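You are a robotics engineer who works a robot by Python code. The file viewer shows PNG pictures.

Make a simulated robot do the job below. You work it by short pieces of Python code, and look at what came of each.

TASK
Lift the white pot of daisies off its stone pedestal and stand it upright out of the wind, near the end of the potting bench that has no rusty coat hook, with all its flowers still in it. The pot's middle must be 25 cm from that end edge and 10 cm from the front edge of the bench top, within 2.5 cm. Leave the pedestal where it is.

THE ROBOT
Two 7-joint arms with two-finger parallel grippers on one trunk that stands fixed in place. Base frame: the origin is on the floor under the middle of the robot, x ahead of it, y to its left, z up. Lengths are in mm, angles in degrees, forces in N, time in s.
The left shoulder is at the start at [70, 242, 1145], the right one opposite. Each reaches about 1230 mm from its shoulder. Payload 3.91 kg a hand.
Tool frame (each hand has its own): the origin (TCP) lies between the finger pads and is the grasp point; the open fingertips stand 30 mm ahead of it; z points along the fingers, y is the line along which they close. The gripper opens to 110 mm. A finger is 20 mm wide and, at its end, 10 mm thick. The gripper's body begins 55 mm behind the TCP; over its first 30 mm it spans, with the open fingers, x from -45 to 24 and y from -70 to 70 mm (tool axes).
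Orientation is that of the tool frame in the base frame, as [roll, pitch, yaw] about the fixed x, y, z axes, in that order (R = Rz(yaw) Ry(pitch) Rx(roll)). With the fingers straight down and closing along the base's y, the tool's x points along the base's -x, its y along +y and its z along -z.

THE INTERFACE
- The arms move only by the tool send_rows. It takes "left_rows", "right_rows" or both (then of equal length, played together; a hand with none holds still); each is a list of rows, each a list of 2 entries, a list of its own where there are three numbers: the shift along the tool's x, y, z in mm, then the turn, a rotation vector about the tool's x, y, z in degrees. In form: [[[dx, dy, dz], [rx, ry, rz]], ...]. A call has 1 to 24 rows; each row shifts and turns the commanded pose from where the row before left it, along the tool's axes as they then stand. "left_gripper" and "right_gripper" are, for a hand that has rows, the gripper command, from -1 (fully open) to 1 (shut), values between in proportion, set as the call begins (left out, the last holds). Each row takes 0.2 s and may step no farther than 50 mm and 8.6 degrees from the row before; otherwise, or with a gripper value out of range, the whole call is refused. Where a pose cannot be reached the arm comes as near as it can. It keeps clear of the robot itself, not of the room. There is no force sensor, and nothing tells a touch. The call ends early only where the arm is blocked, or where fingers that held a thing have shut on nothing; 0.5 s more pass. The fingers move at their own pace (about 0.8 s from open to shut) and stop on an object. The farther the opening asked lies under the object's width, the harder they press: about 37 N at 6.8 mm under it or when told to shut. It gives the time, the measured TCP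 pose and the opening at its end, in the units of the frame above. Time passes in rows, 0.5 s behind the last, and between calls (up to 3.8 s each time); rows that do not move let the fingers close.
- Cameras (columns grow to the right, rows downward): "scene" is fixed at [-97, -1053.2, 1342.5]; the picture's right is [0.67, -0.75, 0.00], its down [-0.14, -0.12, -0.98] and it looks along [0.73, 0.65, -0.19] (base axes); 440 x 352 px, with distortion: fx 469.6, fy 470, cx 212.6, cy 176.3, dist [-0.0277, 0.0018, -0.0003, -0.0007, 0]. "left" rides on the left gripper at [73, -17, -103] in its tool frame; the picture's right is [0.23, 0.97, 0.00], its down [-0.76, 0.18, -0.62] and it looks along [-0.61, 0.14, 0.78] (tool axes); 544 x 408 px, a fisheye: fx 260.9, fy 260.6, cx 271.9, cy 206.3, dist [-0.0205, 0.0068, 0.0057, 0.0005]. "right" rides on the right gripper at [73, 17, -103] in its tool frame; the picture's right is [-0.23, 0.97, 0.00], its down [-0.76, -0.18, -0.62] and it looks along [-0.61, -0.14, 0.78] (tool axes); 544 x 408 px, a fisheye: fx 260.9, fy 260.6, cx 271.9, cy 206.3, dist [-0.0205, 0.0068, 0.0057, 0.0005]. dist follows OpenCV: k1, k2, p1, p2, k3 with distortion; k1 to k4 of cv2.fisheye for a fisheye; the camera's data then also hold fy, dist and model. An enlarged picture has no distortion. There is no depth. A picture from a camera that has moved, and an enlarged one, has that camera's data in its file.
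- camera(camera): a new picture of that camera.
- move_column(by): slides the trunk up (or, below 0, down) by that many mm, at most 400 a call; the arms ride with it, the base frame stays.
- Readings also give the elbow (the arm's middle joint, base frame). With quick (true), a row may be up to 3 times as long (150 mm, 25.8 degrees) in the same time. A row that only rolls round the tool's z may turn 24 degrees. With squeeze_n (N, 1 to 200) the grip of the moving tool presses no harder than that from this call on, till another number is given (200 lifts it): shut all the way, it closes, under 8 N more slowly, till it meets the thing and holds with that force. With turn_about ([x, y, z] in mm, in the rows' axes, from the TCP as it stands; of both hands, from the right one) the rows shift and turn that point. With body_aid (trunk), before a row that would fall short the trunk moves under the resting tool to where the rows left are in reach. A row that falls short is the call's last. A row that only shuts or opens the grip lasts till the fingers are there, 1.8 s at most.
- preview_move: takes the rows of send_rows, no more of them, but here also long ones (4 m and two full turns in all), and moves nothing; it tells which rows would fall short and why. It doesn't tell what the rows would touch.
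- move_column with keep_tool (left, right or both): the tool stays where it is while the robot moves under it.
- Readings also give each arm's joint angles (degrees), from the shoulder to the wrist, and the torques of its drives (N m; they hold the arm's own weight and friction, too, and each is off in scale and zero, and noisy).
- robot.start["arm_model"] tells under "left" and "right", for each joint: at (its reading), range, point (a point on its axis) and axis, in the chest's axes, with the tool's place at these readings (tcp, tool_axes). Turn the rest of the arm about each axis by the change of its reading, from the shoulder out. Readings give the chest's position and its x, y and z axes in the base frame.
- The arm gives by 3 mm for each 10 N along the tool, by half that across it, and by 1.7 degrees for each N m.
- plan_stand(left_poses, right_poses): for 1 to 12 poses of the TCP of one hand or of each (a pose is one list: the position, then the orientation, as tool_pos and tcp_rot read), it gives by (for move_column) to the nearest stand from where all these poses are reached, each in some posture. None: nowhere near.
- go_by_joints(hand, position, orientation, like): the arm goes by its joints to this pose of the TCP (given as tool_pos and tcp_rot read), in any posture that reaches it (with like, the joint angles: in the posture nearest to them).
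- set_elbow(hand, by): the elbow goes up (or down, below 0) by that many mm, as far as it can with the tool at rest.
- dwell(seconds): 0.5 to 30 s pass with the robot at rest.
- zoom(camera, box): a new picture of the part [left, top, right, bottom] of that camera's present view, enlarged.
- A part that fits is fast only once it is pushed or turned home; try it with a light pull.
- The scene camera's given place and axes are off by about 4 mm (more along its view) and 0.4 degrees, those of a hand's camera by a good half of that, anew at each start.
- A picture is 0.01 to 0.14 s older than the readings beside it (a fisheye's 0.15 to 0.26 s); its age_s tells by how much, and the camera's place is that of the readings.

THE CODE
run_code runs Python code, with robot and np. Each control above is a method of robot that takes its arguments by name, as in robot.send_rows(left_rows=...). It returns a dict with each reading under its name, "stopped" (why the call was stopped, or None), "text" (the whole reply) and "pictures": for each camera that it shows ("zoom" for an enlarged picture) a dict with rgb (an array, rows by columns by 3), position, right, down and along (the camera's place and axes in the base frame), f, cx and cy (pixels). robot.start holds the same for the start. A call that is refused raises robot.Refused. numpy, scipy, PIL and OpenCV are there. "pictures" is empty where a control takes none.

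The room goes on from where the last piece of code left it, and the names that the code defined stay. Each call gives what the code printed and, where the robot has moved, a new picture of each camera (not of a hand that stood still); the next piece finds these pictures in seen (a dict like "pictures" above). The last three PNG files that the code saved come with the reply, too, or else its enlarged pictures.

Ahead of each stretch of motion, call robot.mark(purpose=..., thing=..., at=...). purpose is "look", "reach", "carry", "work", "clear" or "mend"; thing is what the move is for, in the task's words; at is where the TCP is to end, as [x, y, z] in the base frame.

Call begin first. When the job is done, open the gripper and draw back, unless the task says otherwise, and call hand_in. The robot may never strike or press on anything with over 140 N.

Request:
begin()

```text
The code runs in /workdir/runs/start0.
time_s: 0.0
left_tool_pos: [622.5, 154.4, 1235.4]
left_tcp_rot: [180.0, 0.1, -179.9]
left_opening: 110.1
left_joint angles: [96.3, 42.7, -63.4, 115.5, 108.4, -115.2, 78.1]
left_joint torques: [30.96, -0.52, 15.11, -1.83, 0.37, 0.23, -0.06]
left_elbow: [485.2, 586.3, 1208.6]
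right_tool_pos: [599.8, -346.4, 1206.6]
right_tcp_rot: [180.0, 0.1, 179.9]
right_opening: 109.8
right_joint angles: [-14.8, 130.8, 27.1, 119.7, 127.8, -76.9, 40.6]
right_joint torques: [23.34, 25.91, 13.02, -11.31, 0.4, -0.17, 0.01]
right_elbow: [193.5, -641.6, 1491.7]
trunk travel left (down, up): [-590.0, 350.0]
chest position: [9.2, -0.5, 1144.5]
chest axes: [[1.0, 0.0, -0.0079], [0.0, 1.0, 0.0009], [0.0079, -0.0009, 1.0]]
at 0 s; pictures: scene, right, left
```

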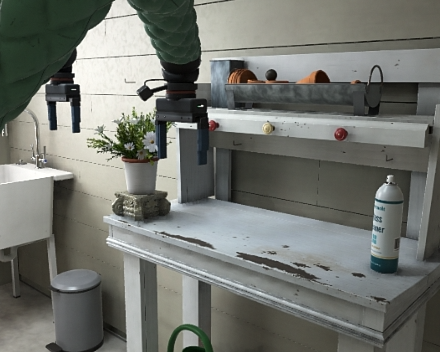

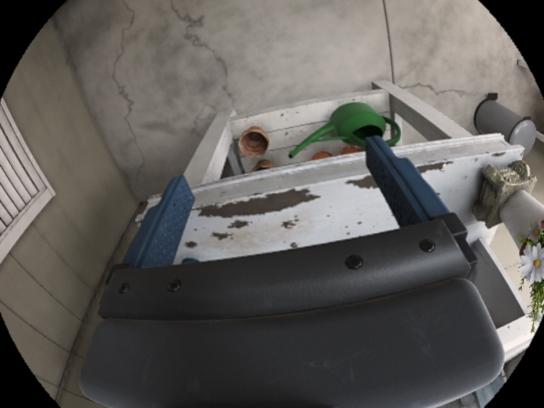

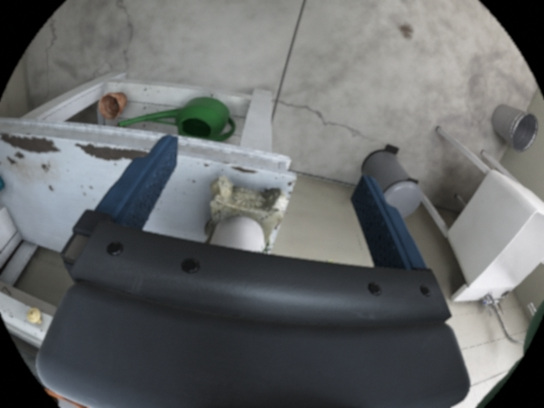

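```python
from PIL import Image
import cv2
print(robot.start.keys())
for k,v in robot.start['pictures'].items():
    print(k,{a:(b if a!='rgb' else b.shape) for a,b in v.items()})
print(robot.start['arm_model'])
z1=robot.zoom(camera='scene',box=[80,90,240,250])
z2=robot.zoom(camera='scene',box=[290,160,440,352])
z3=robot.zoom(camera='scene',box=[180,30,440,200])
for z in (z1,z2,z3):
    print({a:(b if a!='rgb' else b.shape) for a,b in z['pictures']['zoom'].items()})
```

```text
dict_keys(['stopped', 'text', 'time_s', 'left_tool_pos', 'left_tcp_rot', 'left_opening', 'left_joint angles', 'left_joint torques', 'left_elbow', 'right_tool_pos', 'right_tcp_rot', 'right_opening', 'right_joint angles', 'right_joint torques', 'right_elbow', 'trunk travel left (down, up)', 'chest position', 'chest axes', 'pictures', 'arm_model'])
scene {'position': array([  -97. , -1053.2,  1342.5]), 'right': array([ 0.665 , -0.7469,  0.    ]), 'down': array([-0.1391, -0.1239, -0.9825]), 'along': array([ 0.7338,  0.6534, -0.1862]), 'f': 469.6, 'cx': 212.6, 'cy': 176.3, 'fy': 470.0, 'dist': array([-0.0277,  0.0018, -0.0003, -0.0007,  0.    ]), 'model': 'radial', 'age_s': 0.095, 'rgb': (352, 440, 3)}
right {'position': array([ 526.2, -328.2, 1309.1]), 'right': array([0.2283, 0.9736, 0.0021]), 'down': array([ 0.7607, -0.1798,  0.6238]), 'along': array([ 0.6077, -0.1408, -0.7816]), 'f': 260.9, 'cx': 271.9, 'cy': 206.3, 'fy': 260.6, 'dist': array([-0.0205,  0.0068,  0.0057,  0.0005]), 'model': 'fisheye', 'age_s': 0.183, 'rgb': (408, 544, 3)}
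left {'position': array([ 549.3,  137.3, 1339.5]), 'right': array([-2.288e-01,  9.735e-01, -3.000e-04]), 'down': array([0.7616, 0.1793, 0.6227]), 'along': array([ 0.6063,  0.1423, -0.7825]), 'f': 260.9, 'cx': 271.9, 'cy': 206.3, 'fy': 260.6, 'dist': array([-0.0205,  0.0068,  0.0057,  0.0005]), 'model': 'fisheye', 'age_s': 0.211, 'rgb': (408, 544, 3)}
{'left': {'at': [96.27, 42.7, -63.36, 115.5, 108.45, -115.2, 78.08], 'range': [[-66.0, 170.0], [-23.0, 147.0], [-147.0, 147.0], [2.0, 144.0], [-164.0, 164.0], [-115.0, 115.0], [-172.0, 172.0]], 'point': [[61.0, 156.9, 1.1], [61.0, 243.5, 1.0], [179.4, 353.6, 14.9], [476.1, 585.9, 66.4], [538.3, 456.9, 146.2], [600.0, 156.6, 292.0], [600.8, 156.6, 237.0]], 'axis': [[0.0, -1.0, 0.0009], [-0.1171, 0.0009, 0.9931], [-0.7299, -0.6782, -0.0854], [0.4066, -0.3303, -0.8518], [-0.1817, 0.8845, -0.4297], [-0.978, -0.208, -0.0147], [-0.0153, 0.0013, 0.9999]], 'slides': [False, False, False, False, False, False, False], 'tcp': [602.9, 156.4, 102.1], 'tool_axes': [[-0.9999, -0.0016, -0.0153], [-0.0015, 1.0, -0.0014], [0.0153, -0.0013, -0.9999]]}, 'right': {'at': [-14.77, 130.81, 27.07, 119.69, 127.76, -76.89, 40.63], 'range': [[-66.0, 170.0], [-23.0, 147.0], [-147.0, 147.0], [2.0, 144.0], [-164.0, 164.0], [-115.0, 115.0], [-172.0, 172.0]], 'point': [[61.0, -154.8, 1.4], [61.0, -241.5, 1.4], [87.2, -364.2, 104.3], [183.5, -639.4, 348.5], [324.9, -557.2, 336.6], [577.3, -342.3, 263.4], [578.2, -342.4, 208.4]], 'axis': [[0.0, -1.0, 0.0009], [-0.9689, 0.0002, 0.2473], [0.1616, -0.7563, 0.634], [-0.2743, 0.5827, 0.765], [0.7435, 0.6331, -0.2156], [0.6502, -0.7597, 0.0113], [0.0161, -0.0011, -0.9999]], 'slides': [False, False, False, False, False, False, False], 'tcp': [580.4, -342.5, 73.4], 'tool_axes': [[-0.9999, 0.0012, -0.0161], [0.0012, 1.0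, -0.001], [0.0161, -0.0011, -0.9999]]}}
{'position': array([  -97. , -1053.2,  1342.5]), 'right': array([ 0.665 , -0.7469,  0.    ]), 'down': array([-0.1391, -0.1239, -0.9825]), 'along': array([ 0.7338,  0.6534, -0.1862]), 'f': 1027.7, 'cx': 335.3, 'cy': 189.1, 'age_s': 0.095, 'rgb': (351, 440, 3)}
{'position': array([  -97. , -1053.2,  1342.5]), 'right': array([ 0.665 , -0.7469,  0.    ]), 'down': array([-0.1391, -0.1239, -0.9825]), 'along': array([ 0.7338,  0.6534, -0.1862]), 'f': 849.0, 'cx': 21.2, 'cy': 29.5, 'age_s': 0.095, 'rgb': (351, 440, 3)}
{'position': array([  -97. , -1053.2,  1342.5]), 'right': array([ 0.665 , -0.7469,  0.    ]), 'down': array([-0.1391, -0.1239, -0.9825]), 'along': array([ 0.7338,  0.6534, -0.1862]), 'f': 787.5, 'cx': 54.7, 'cy': 279.0, 'age_s': 0.095, 'rgb': (351, 440, 3)}
at 0 s; pictures: 002_zoom.png, 003_zoom.png, 004_zoom.png
```

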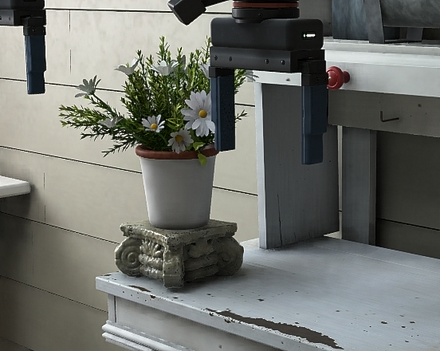

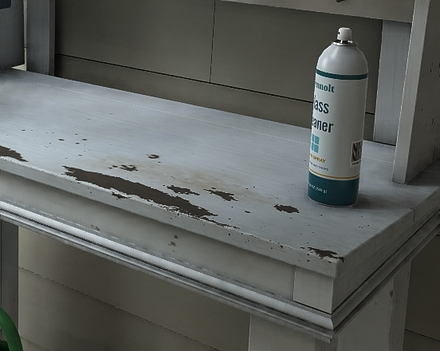

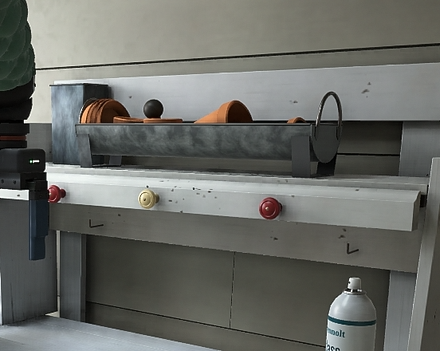

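```python
def show(p,name,s=2):
    im=Image.fromarray(p['rgb'].astype(np.uint8)); im=im.resize((im.width*s,im.height*s),Image.BICUBIC); im.save(name)
def Z(cam,box,name=None,s=2):
    p=robot.zoom(camera=cam,box=box)['pictures']['zoom']
    if name: show(p,name,s)
    print(name,{a:(b if a!='rgb' else b.shape) for a,b in p.items()})
    return p
zr1=Z('right',[90,150,230,270],'a.png')
zr2=Z('right',[430,110,544,270],'b.png')
zl1=Z('left',[190,130,330,260],'c.png')
```

```text
a.png {'position': array([ 526.2, -328.2, 1309.1]), 'right': array([0.2283, 0.9736, 0.0021]), 'down': array([ 0.7607, -0.1798,  0.6238]), 'along': array([ 0.6077, -0.1408, -0.7816]), 'f': 768.4, 'cx': 668.6, 'cy': 257.6, 'age_s': 0.183, 'rgb': (544, 544, 3)}
b.png {'position': array([ 526.2, -328.2, 1309.1]), 'right': array([0.2283, 0.9736, 0.0021]), 'down': array([ 0.7607, -0.1798,  0.6238]), 'along': array([ 0.6077, -0.1408, -0.7816]), 'f': 453.9, 'cx': -317.9, 'cy': 328.4, 'age_s': 0.183, 'rgb': (544, 544, 3)}
c.png {'position': array([ 549.3,  137.3, 1339.5]), 'right': array([-2.288e-01,  9.735e-01, -3.000e-04]), 'down': array([0.7616, 0.1793, 0.6227]), 'along': array([ 0.6063,  0.1423, -0.7825]), 'f': 954.0, 'cx': 320.6, 'cy': 318.0, 'age_s': 0.211, 'rgb': (544, 544, 3)}
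at 0 s; pictures: a.png, b.png, c.png
```

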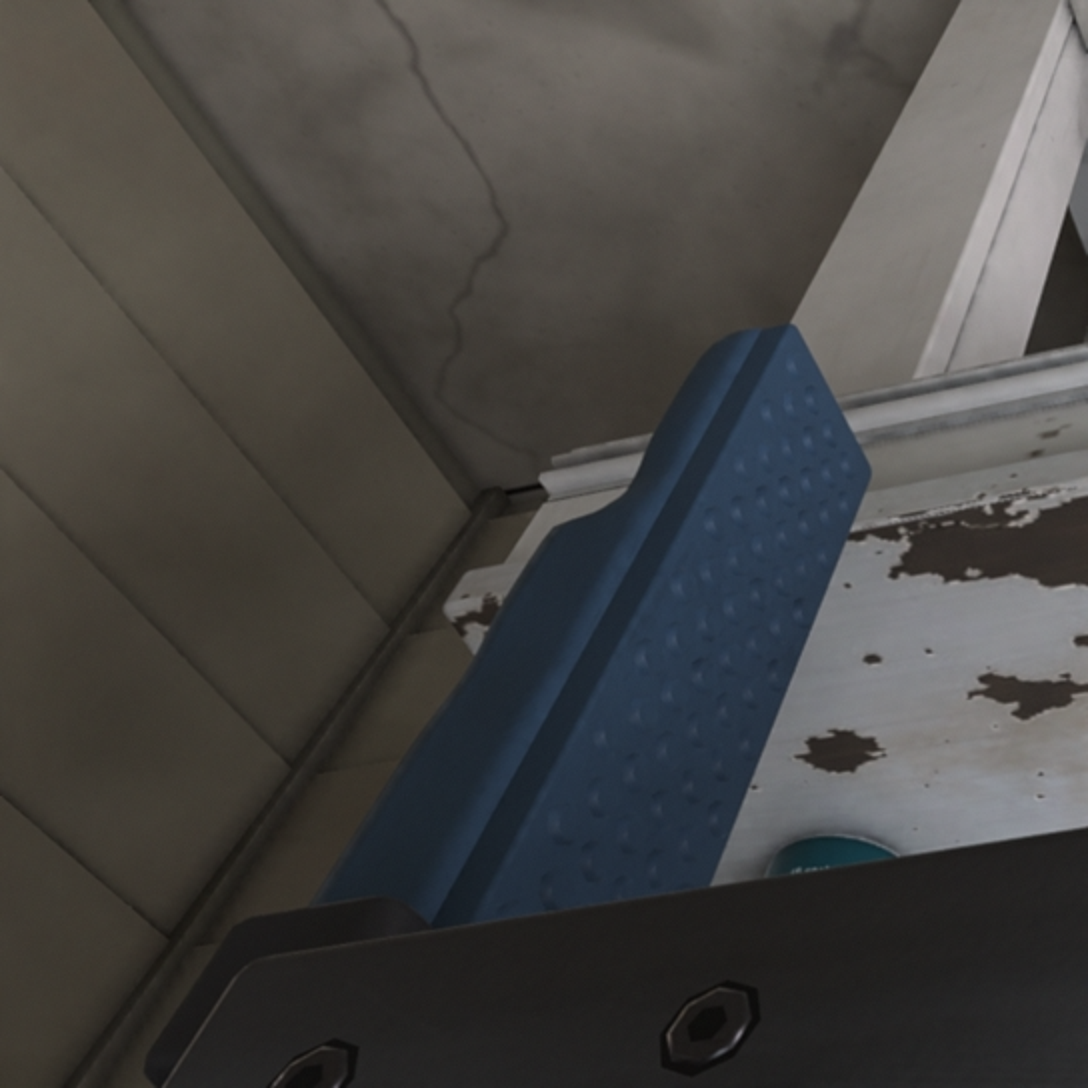

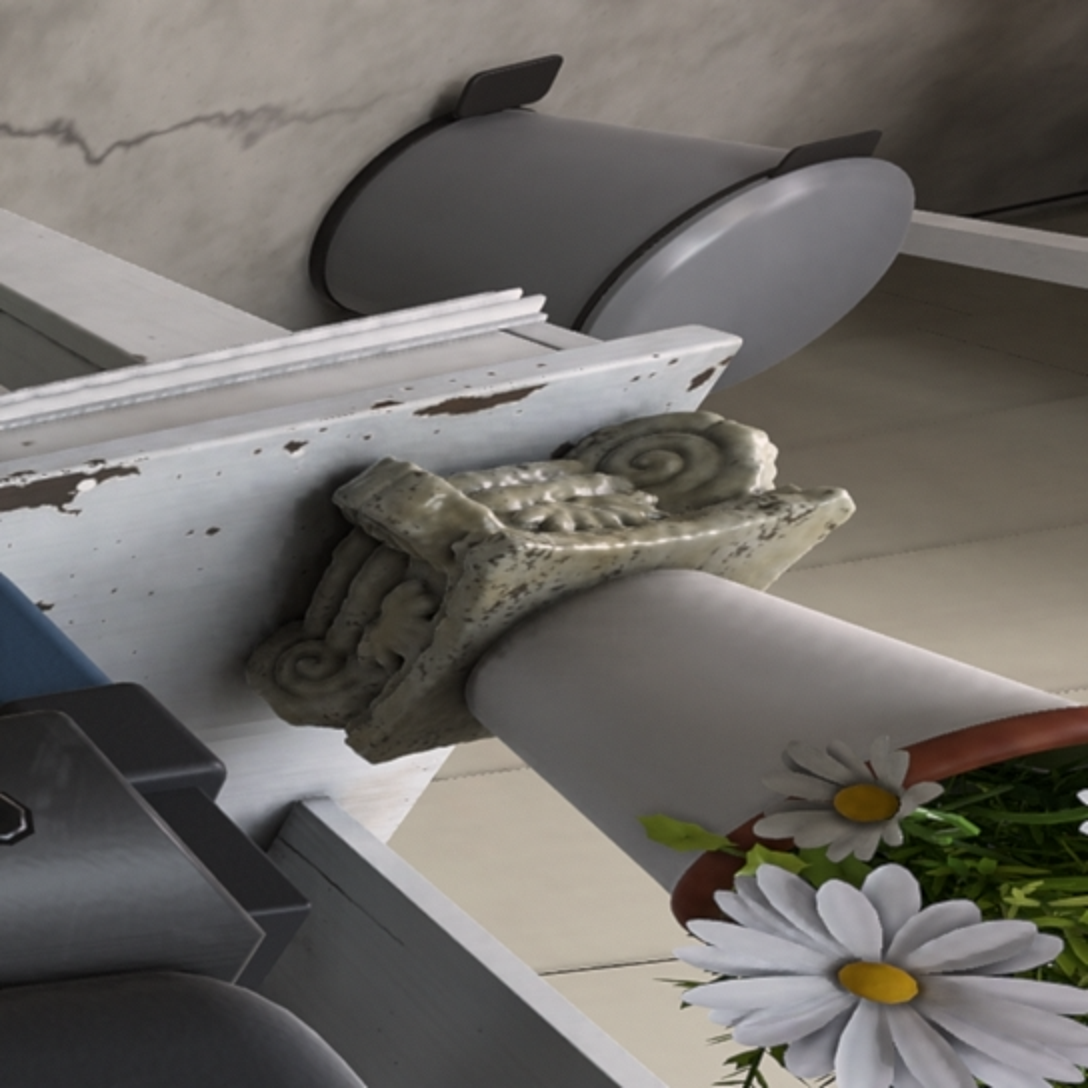

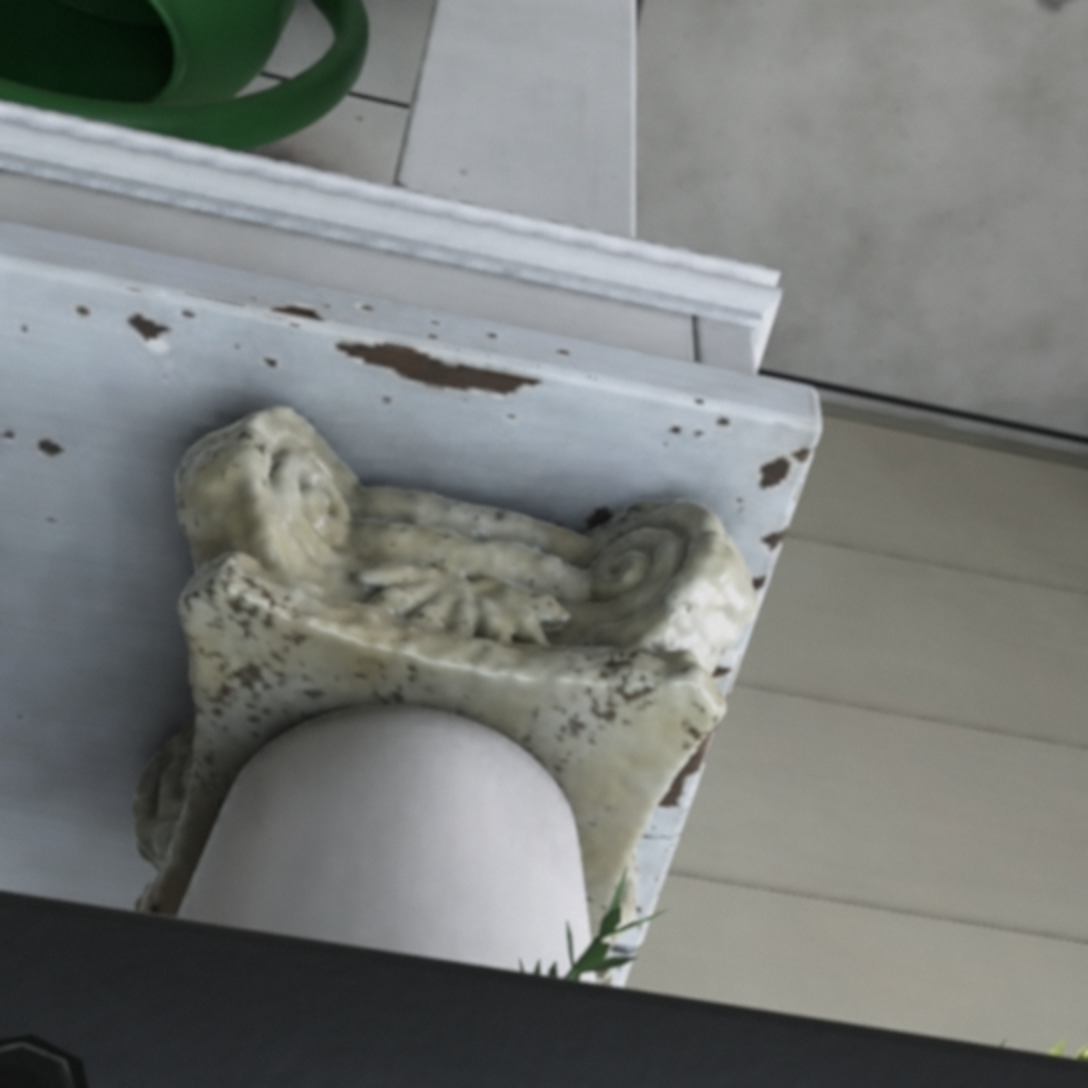

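```python
zs1=Z('scene',[100,140,190,230],'a.png')
zs2=Z('scene',[360,40,440,260],'b.png')
zs3=Z('scene',[100,40,240,180],'c.png')
```

```text
a.png {'position': array([  -97. , -1053.2,  1342.5]), 'right': array([ 0.665 , -0.7469,  0.    ]), 'down': array([-0.1391, -0.1239, -0.9825]), 'along': array([ 0.7338,  0.6534, -0.1862]), 'f': 1827.7, 'cx': 483.3, 'cy': 141.3, 'age_s': 0.095, 'rgb': (351, 440, 3)}
b.png {'position': array([  -97. , -1053.2,  1342.5]), 'right': array([ 0.665 , -0.7469,  0.    ]), 'down': array([-0.1391, -0.1239, -0.9825]), 'along': array([ 0.7338,  0.6534, -0.1862]), 'f': 742.7, 'cx': 73.6, 'cy': 217.3, 'age_s': 0.095, 'rgb': (351, 440, 3)}
c.png {'position': array([  -97. , -1053.2,  1342.5]), 'right': array([ 0.665 , -0.7469,  0.    ]), 'down': array([-0.1391, -0.1239, -0.9825]), 'along': array([ 0.7338,  0.6534, -0.1862]), 'f': 1174.0, 'cx': 326.6, 'cy': 341.4, 'age_s': 0.095, 'rgb': (351, 440, 3)}
at 0 s; pictures: a.png, b.png, c.png
```

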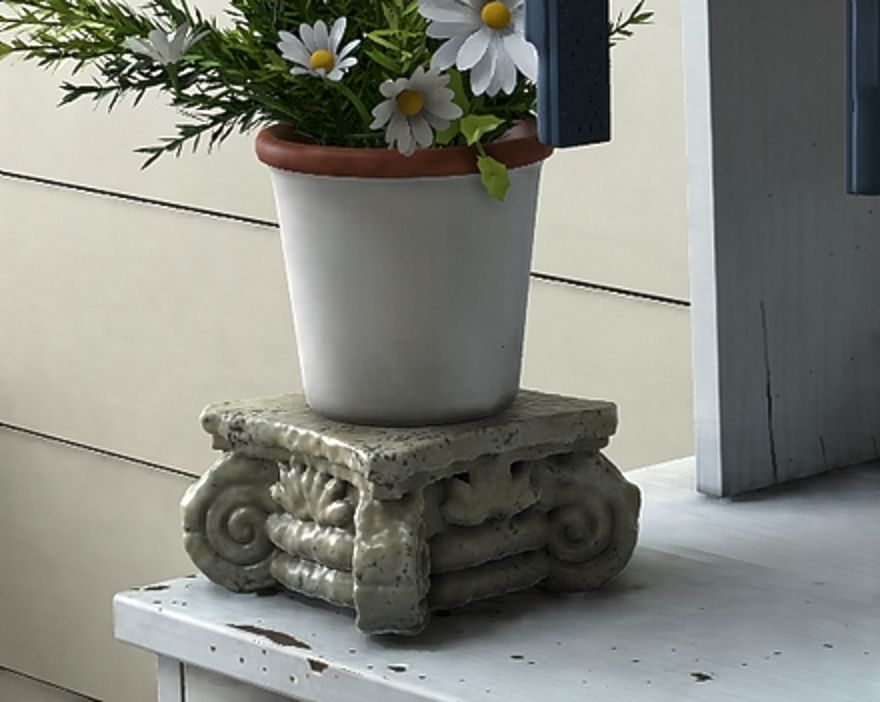

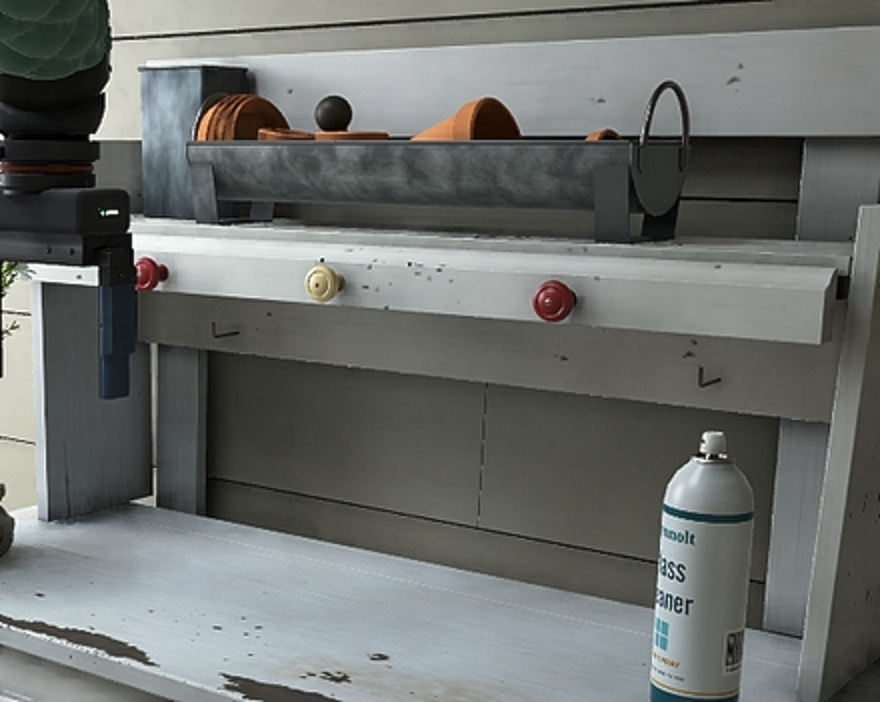

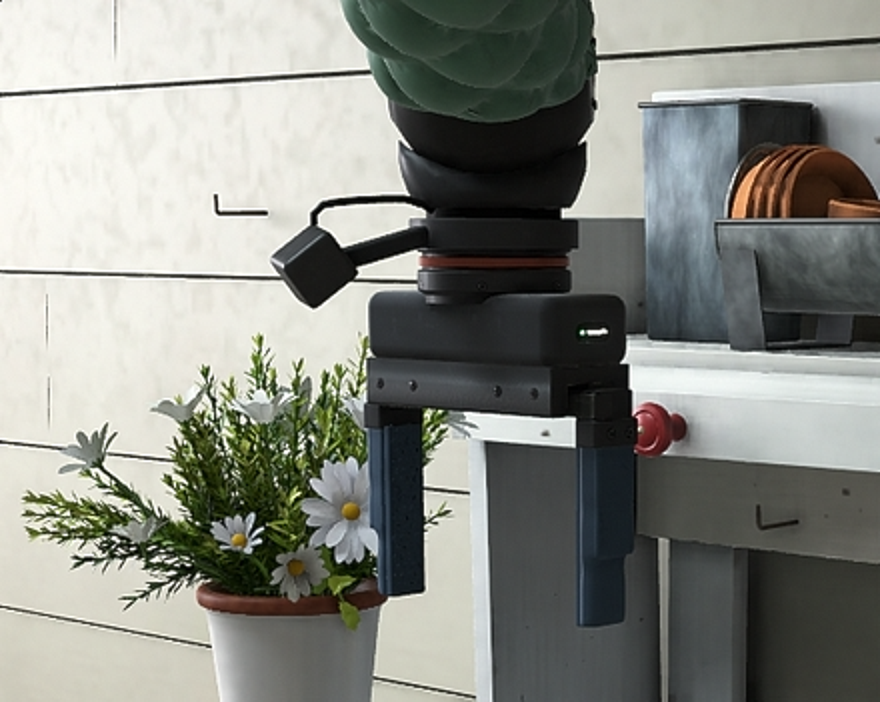

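```python
p=Z('right',[440,240,544,408],'a.png')
p=Z('scene',[400,90,440,300],'b.png')
p=Z('scene',[150,95,230,160],'c.png')
```

```text
a.png {'position': array([ 526.2, -328.2, 1309.1]), 'right': array([0.2283, 0.9736, 0.0021]), 'down': array([ 0.7607, -0.1798,  0.6238]), 'along': array([ 0.6077, -0.1408, -0.7816]), 'f': 273.2, 'cx': -42.1, 'cy': -42.1, 'age_s': 0.183, 'rgb': (544, 544, 3)}
b.png {'position': array([  -97. , -1053.2,  1342.5]), 'right': array([ 0.665 , -0.7469,  0.    ]), 'down': array([-0.1391, -0.1239, -0.9825]), 'along': array([ 0.7338,  0.6534, -0.1862]), 'f': 778.0, 'cx': 56.3, 'cy': 143.9, 'age_s': 0.095, 'rgb': (351, 440, 3)}
c.png {'position': array([  -97. , -1053.2,  1342.5]), 'right': array([ 0.665 , -0.7469,  0.    ]), 'down': array([-0.1391, -0.1239, -0.9825]), 'along': array([ 0.7338,  0.6534, -0.1862]), 'f': 2532.8, 'cx': 341.9, 'cy': 438.4, 'age_s': 0.095, 'rgb': (351, 440, 3)}
at 0 s; pictures: a.png, b.png, c.png
```

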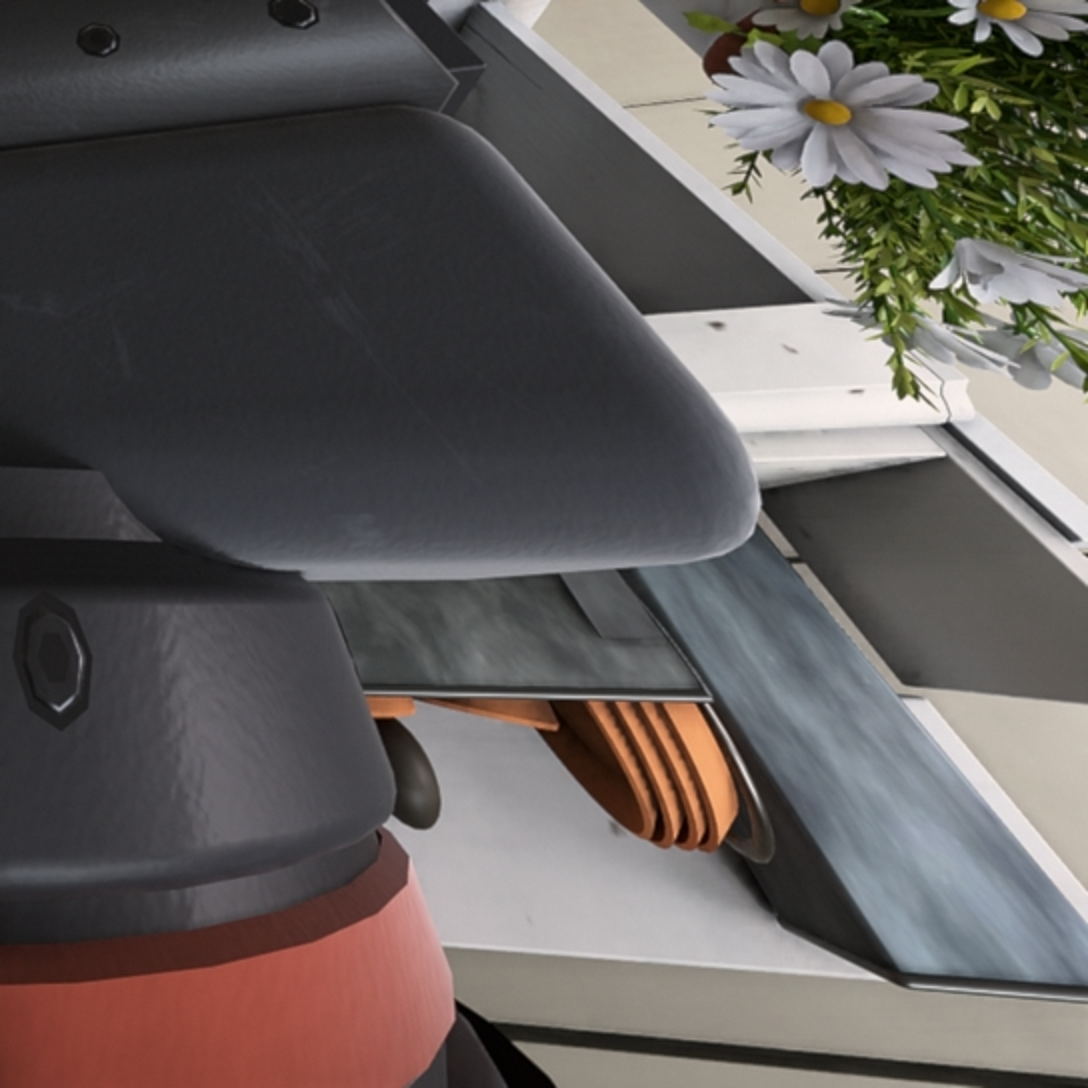

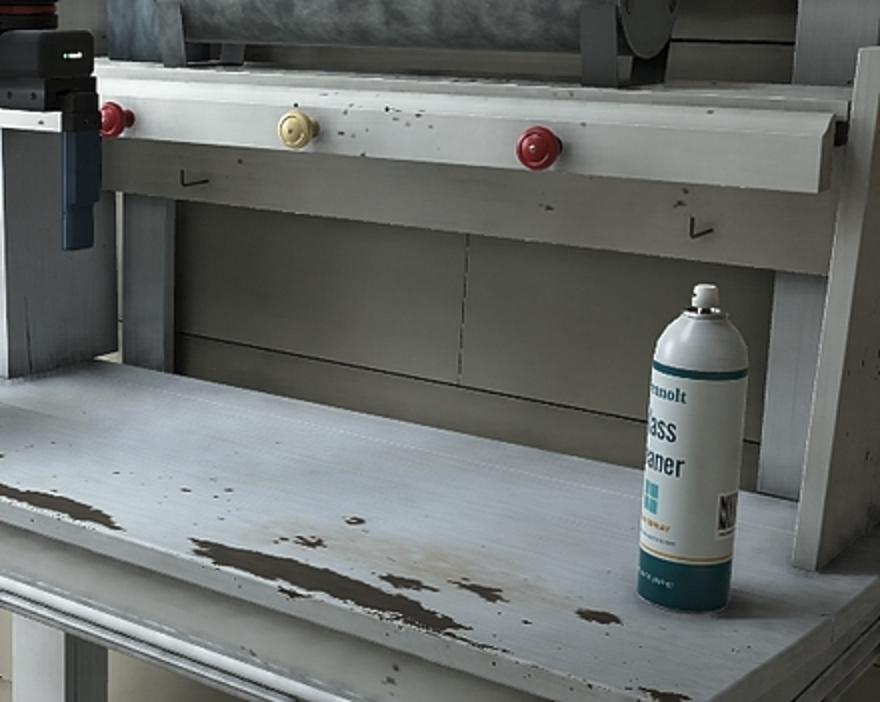

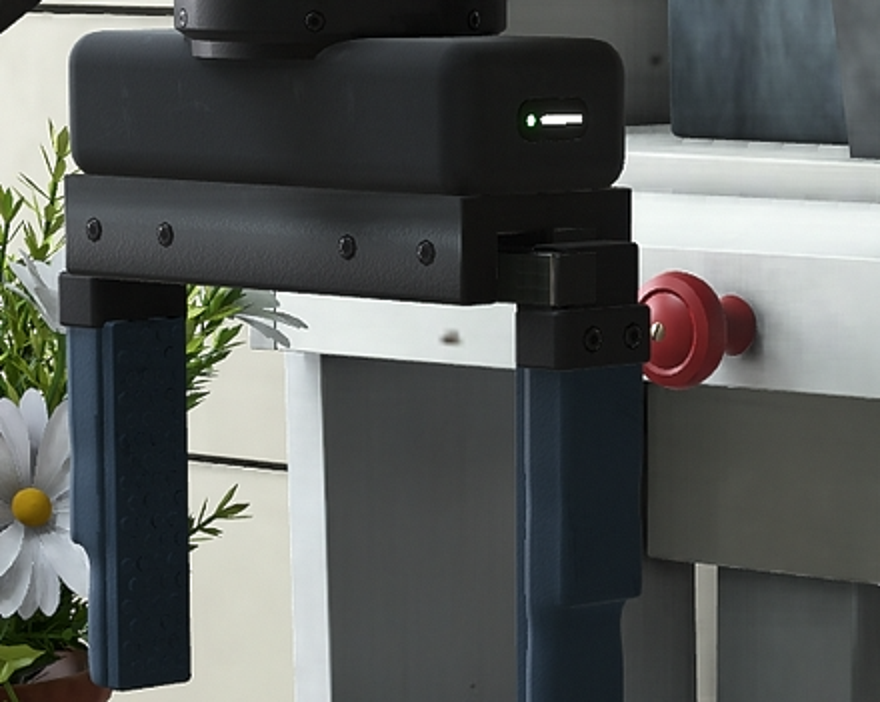

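```python
def ray(p,u,v,s=1):
    u=(u+0.5)/s-0.5; v=(v+0.5)/s-0.5
    fy=p.get('fy',p['f'])
    K=np.array([[p['f'],0,p['cx']],[0,fy,p['cy']],[0,0,1.]])
    if p.get('model')=='fisheye':
        x,y=cv2.fisheye.undistortPoints(np.array([[[u,v]]],float),K,np.array(p['dist'],float))[0,0]
    elif p.get('model')=='radial':
        x,y=cv2.undistortPoints(np.array([[[u,v]]],float),K,np.array(p['dist'],float))[0,0]
    else:
        x=(u-p['cx'])/p['f']; y=(v-p['cy'])/fy
    d=x*p['right']+y*p['down']+p['along']
    return np.array(p['position'],float), d/np.linalg.norm(d)
def tri(*rays):
    A=np.zeros((3,3));b=np.zeros(3)
    for o,d in rays:
        M=np.eye(3)-np.outer(d,d);A+=M;b+=M@o
    X=np.linalg.solve(A,b)
    return X.round(1),[round(float(np.linalg.norm(np.cross(X-o,d))),1) for o,d in rays]
def onz(r,z):
    o,d=r; return (o+d*(z-o[2])/d[2]).round(1)
def proj(p,X,s=1):
    X=np.atleast_2d(np.array(X,float))-p['position']
    c=np.stack([X@p['right'],X@p['down'],X@p['along']],1)
    fy=p.get('fy',p['f'])
    if p.get('model')=='fisheye':
        r=np.hypot(c[:,0],c[:,1]); th=np.arctan2(r,c[:,2]);k=p['dist']
        td=th*(1+k[0]*th**2+k[1]*th**4+k[2]*th**6+k[3]*th**8)
        x=c[:,0]/r*td;y=c[:,1]/r*td
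    else:
        x=c[:,0]/c[:,2];y=c[:,1]/c[:,2]
        if p.get('model')=='radial':
            k=p['dist'];r2=x*x+y*y;g=1+k[0]*r2+k[1]*r2*r2
            x,y=x*g+2*k[2]*x*y+k[3]*(r2+2*x*x),y*g+k[2]*(r2+2*y*y)+2*k[3]*x*y
    return (np.stack([x*p['f']+p['cx'],y*fy+p['cy']],1)+0.5)*s-0.5
print('FL',tri(ray(zs1,114,597,2),ray(zl1,820,432,2),ray(zr2,742,342,2)))
print('spot',tri(ray(zs1,398,669,2),ray(zl1,147,326,2),ray(zr2,295,446,2)))
print('spot',tri(ray(zs1,318,665,2),ray(zl1,297,313,2),ray(zr2,385,405,2)))
print('spot c',tri(ray(zs1,156,588,2),ray(zl1,775,471,2),ray(zr2,702,379,2)))
print('ped FR top',tri(ray(zs1,378,458,2),ray(zl1,205,595,2),ray(zr2,505,545,2)))
print('ped FL top',tri(ray(zs1,205,410,2),ray(zl1,715,700,2),ray(zr2,850,502,2)))
zs4=Z('scene',[355,265,435,329],'a.png')
zs5=Z('scene',[230,235,350,320],'b.png')
zr3=Z('right',[190,170,330,270],'c.png')
```

```text
FL (array([805.3, 244.4, 908.3]), [4.5, 1.7, 5.6])
spot (array([815. ,  67. , 908.9]), [4.1, 2.8, 4.5])
spot (array([803.9, 103.8, 905.7]), [4.2, 2.5, 5.0])
spot c (array([819.7, 235.2, 910.5]), [4.6, 2.5, 5.6])
ped FR top (array([833. ,  97.6, 987.2]), [5.5, 2.3, 6.6])
ped FL top (array([838.3, 220.9, 988.2]), [5.4, 2.6, 5.9])
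a.png {'position': array([  -97. , -1053.2,  1342.5]), 'right': array([ 0.665 , -0.7469,  0.    ]), 'down': array([-0.1391, -0.1239, -0.9825]), 'along': array([ 0.7338,  0.6534, -0.1862]), 'f': 2528.3, 'cx': -770.3, 'cy': -479.3, 'age_s': 0.095, 'rgb': (351, 440, 3)}
b.png {'position': array([  -97. , -1053.2,  1342.5]), 'right': array([ 0.665 , -0.7469,  0.    ]), 'down': array([-0.1391, -0.1239, -0.9825]), 'along': array([ 0.7338,  0.6534, -0.1862]), 'f': 1711.3, 'cx': -63.7, 'cy': -194.8, 'age_s': 0.095, 'rgb': (351, 440, 3)}
c.png {'position': array([ 526.2, -328.2, 1309.1]), 'right': array([0.2283, 0.9736, 0.0021]), 'down': array([ 0.7607, -0.1798,  0.6238]), 'along': array([ 0.6077, -0.1408, -0.7816]), 'f': 963.4, 'cx': 320.3, 'cy': 217.0, 'age_s': 0.183, 'rgb': (544, 544, 3)}
at 0 s; pictures: a.png, b.png, c.png
```

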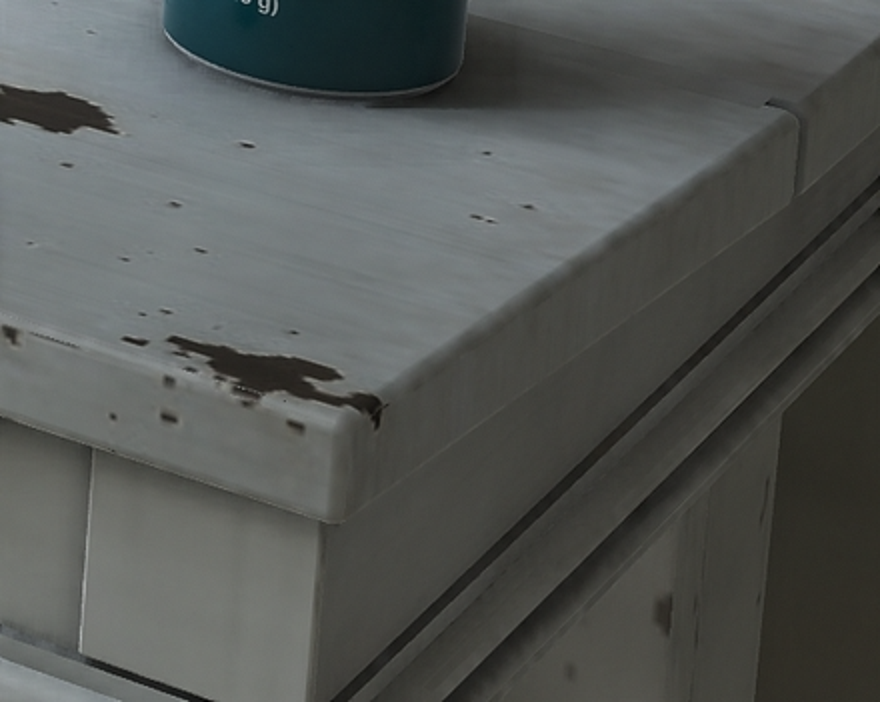

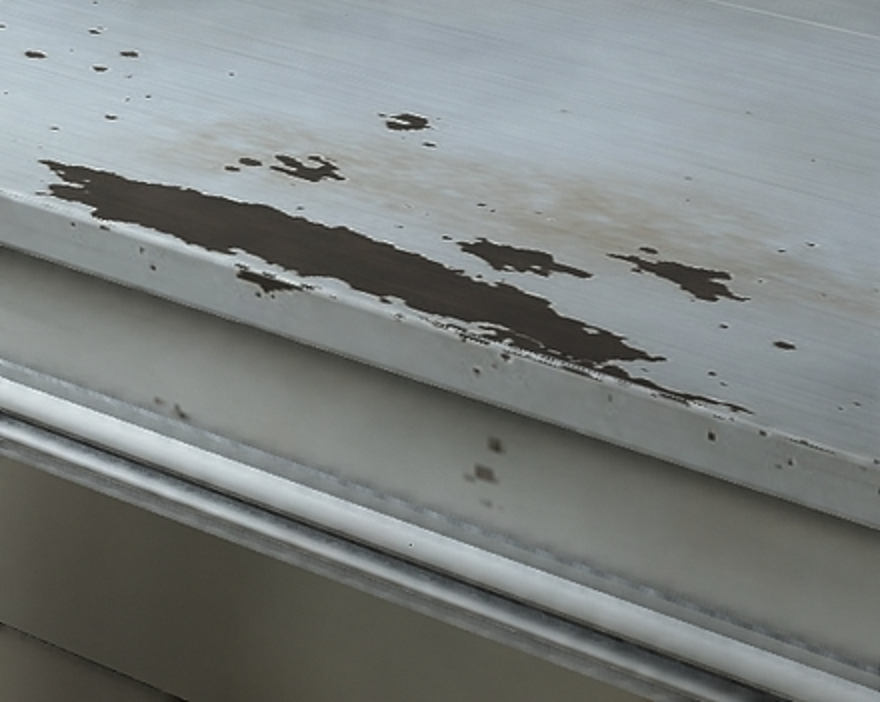

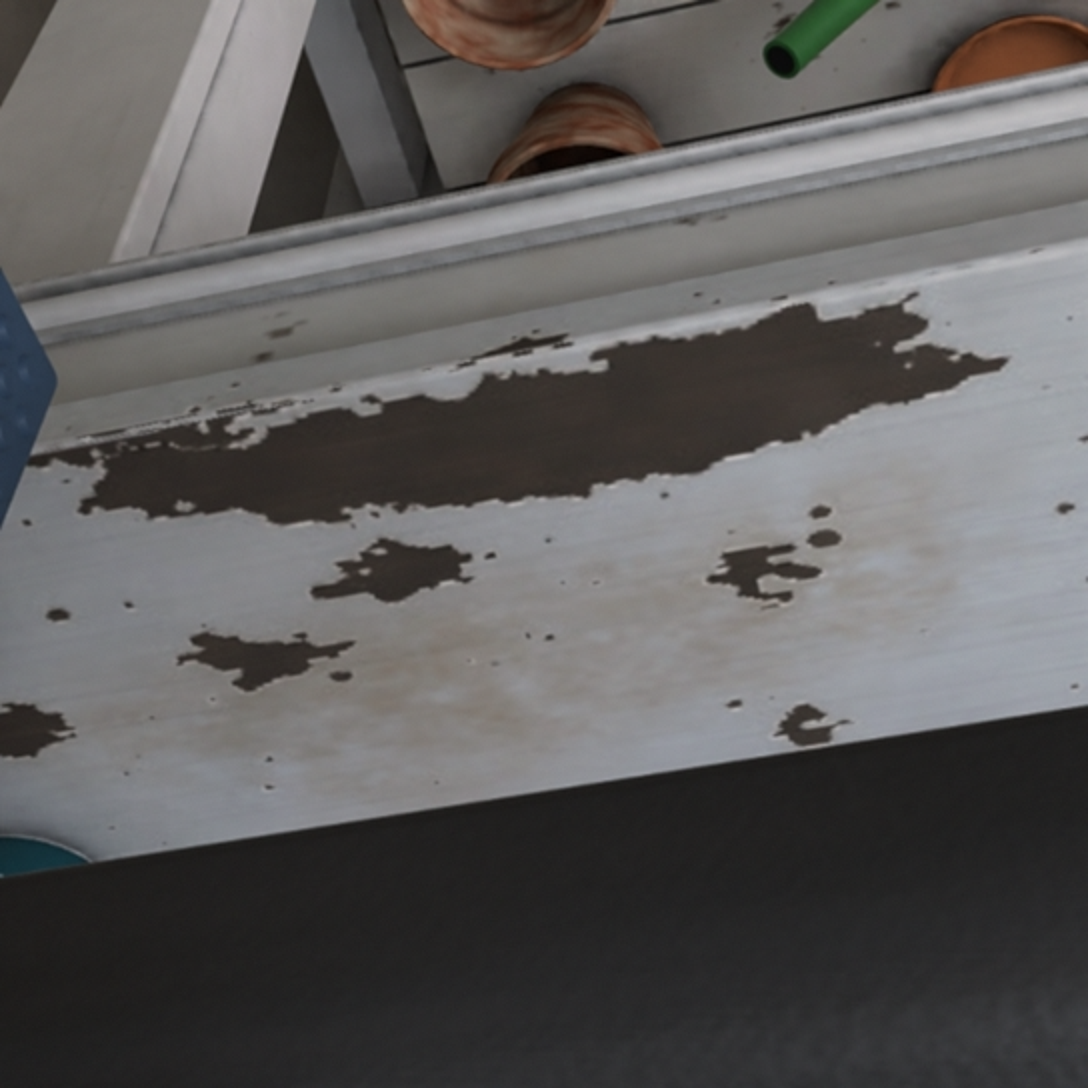

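```python
m=[((250,161),(824,538)),((232,168),(821,512)),((648,250),(340,676)),((784,345),(58,615)),((429,144),(735,704)),((111,117),(1065,508)),((38,161),(1008,361)),((592,274),(312,593)),((484,473),(280,332)),((495,444),(264,356))]
for a,b in m: print(tri(ray(zs5,*a,2),ray(zr3,*b,2)))
print('FR',tri(ray(zs4,342,412,2),ray(zr1,443,608,2)))
zl2=Z('left',[0,110,150,230],'a.png')
zr4=Z('right',[320,130,470,240],'b.png')
zs6=Z('scene',[145,205,255,285],'c.png')
```

```text
(array([ 886.7, -360.3,  909.4]), [2.0, 2.0])
(array([ 876.9, -359.4,  909.3]), [1.8, 1.8])
(array([ 910.6, -510.3,  906.5]), [2.2, 2.2])
(array([ 868.9, -582.4,  905.3]), [2.1, 2.1])
(array([ 947.9, -398. ,  908.2]), [2.3, 2.3])
(array([ 889.5, -294. ,  910.6]), [1.6, 1.6])
(array([ 835.2, -303.1,  910.4]), [0.8, 0.8])
(array([ 876.9, -507.5,  906.8]), [2.7, 2.7])
(array([ 819.6, -503.9,  855. ]), [1.3, 1.3])
(array([ 819.8, -507.2,  865.9]), [1.6, 1.6])
FR (array([ 812.2, -722.1,  903.7]), [2.8, 2.8])
a.png {'position': array([ 549.3,  137.3, 1339.5]), 'right': array([-2.288e-01,  9.735e-01, -3.000e-04]), 'down': array([0.7616, 0.1793, 0.6227]), 'along': array([ 0.6063,  0.1423, -0.7825]), 'f': 392.4, 'cx': 743.4, 'cy': 373.8, 'age_s': 0.211, 'rgb': (544, 544, 3)}
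b.png {'position': array([ 526.2, -328.2, 1309.1]), 'right': array([0.2283, 0.9736, 0.0021]), 'down': array([ 0.7607, -0.1798,  0.6238]), 'along': array([ 0.6077, -0.1408, -0.7816]), 'f': 667.3, 'cx': -124.9, 'cy': 345.7, 'age_s': 0.183, 'rgb': (544, 544, 3)}
c.png {'position': array([  -97. , -1053.2,  1342.5]), 'right': array([ 0.665 , -0.7469,  0.    ]), 'down': array([-0.1391, -0.1239, -0.9825]), 'along': array([ 0.7338,  0.6534, -0.1862]), 'f': 1874.1, 'cx': 270.1, 'cy': -99.2, 'age_s': 0.095, 'rgb': (351, 440, 3)}
at 0 s; pictures: a.png, b.png, c.png
```

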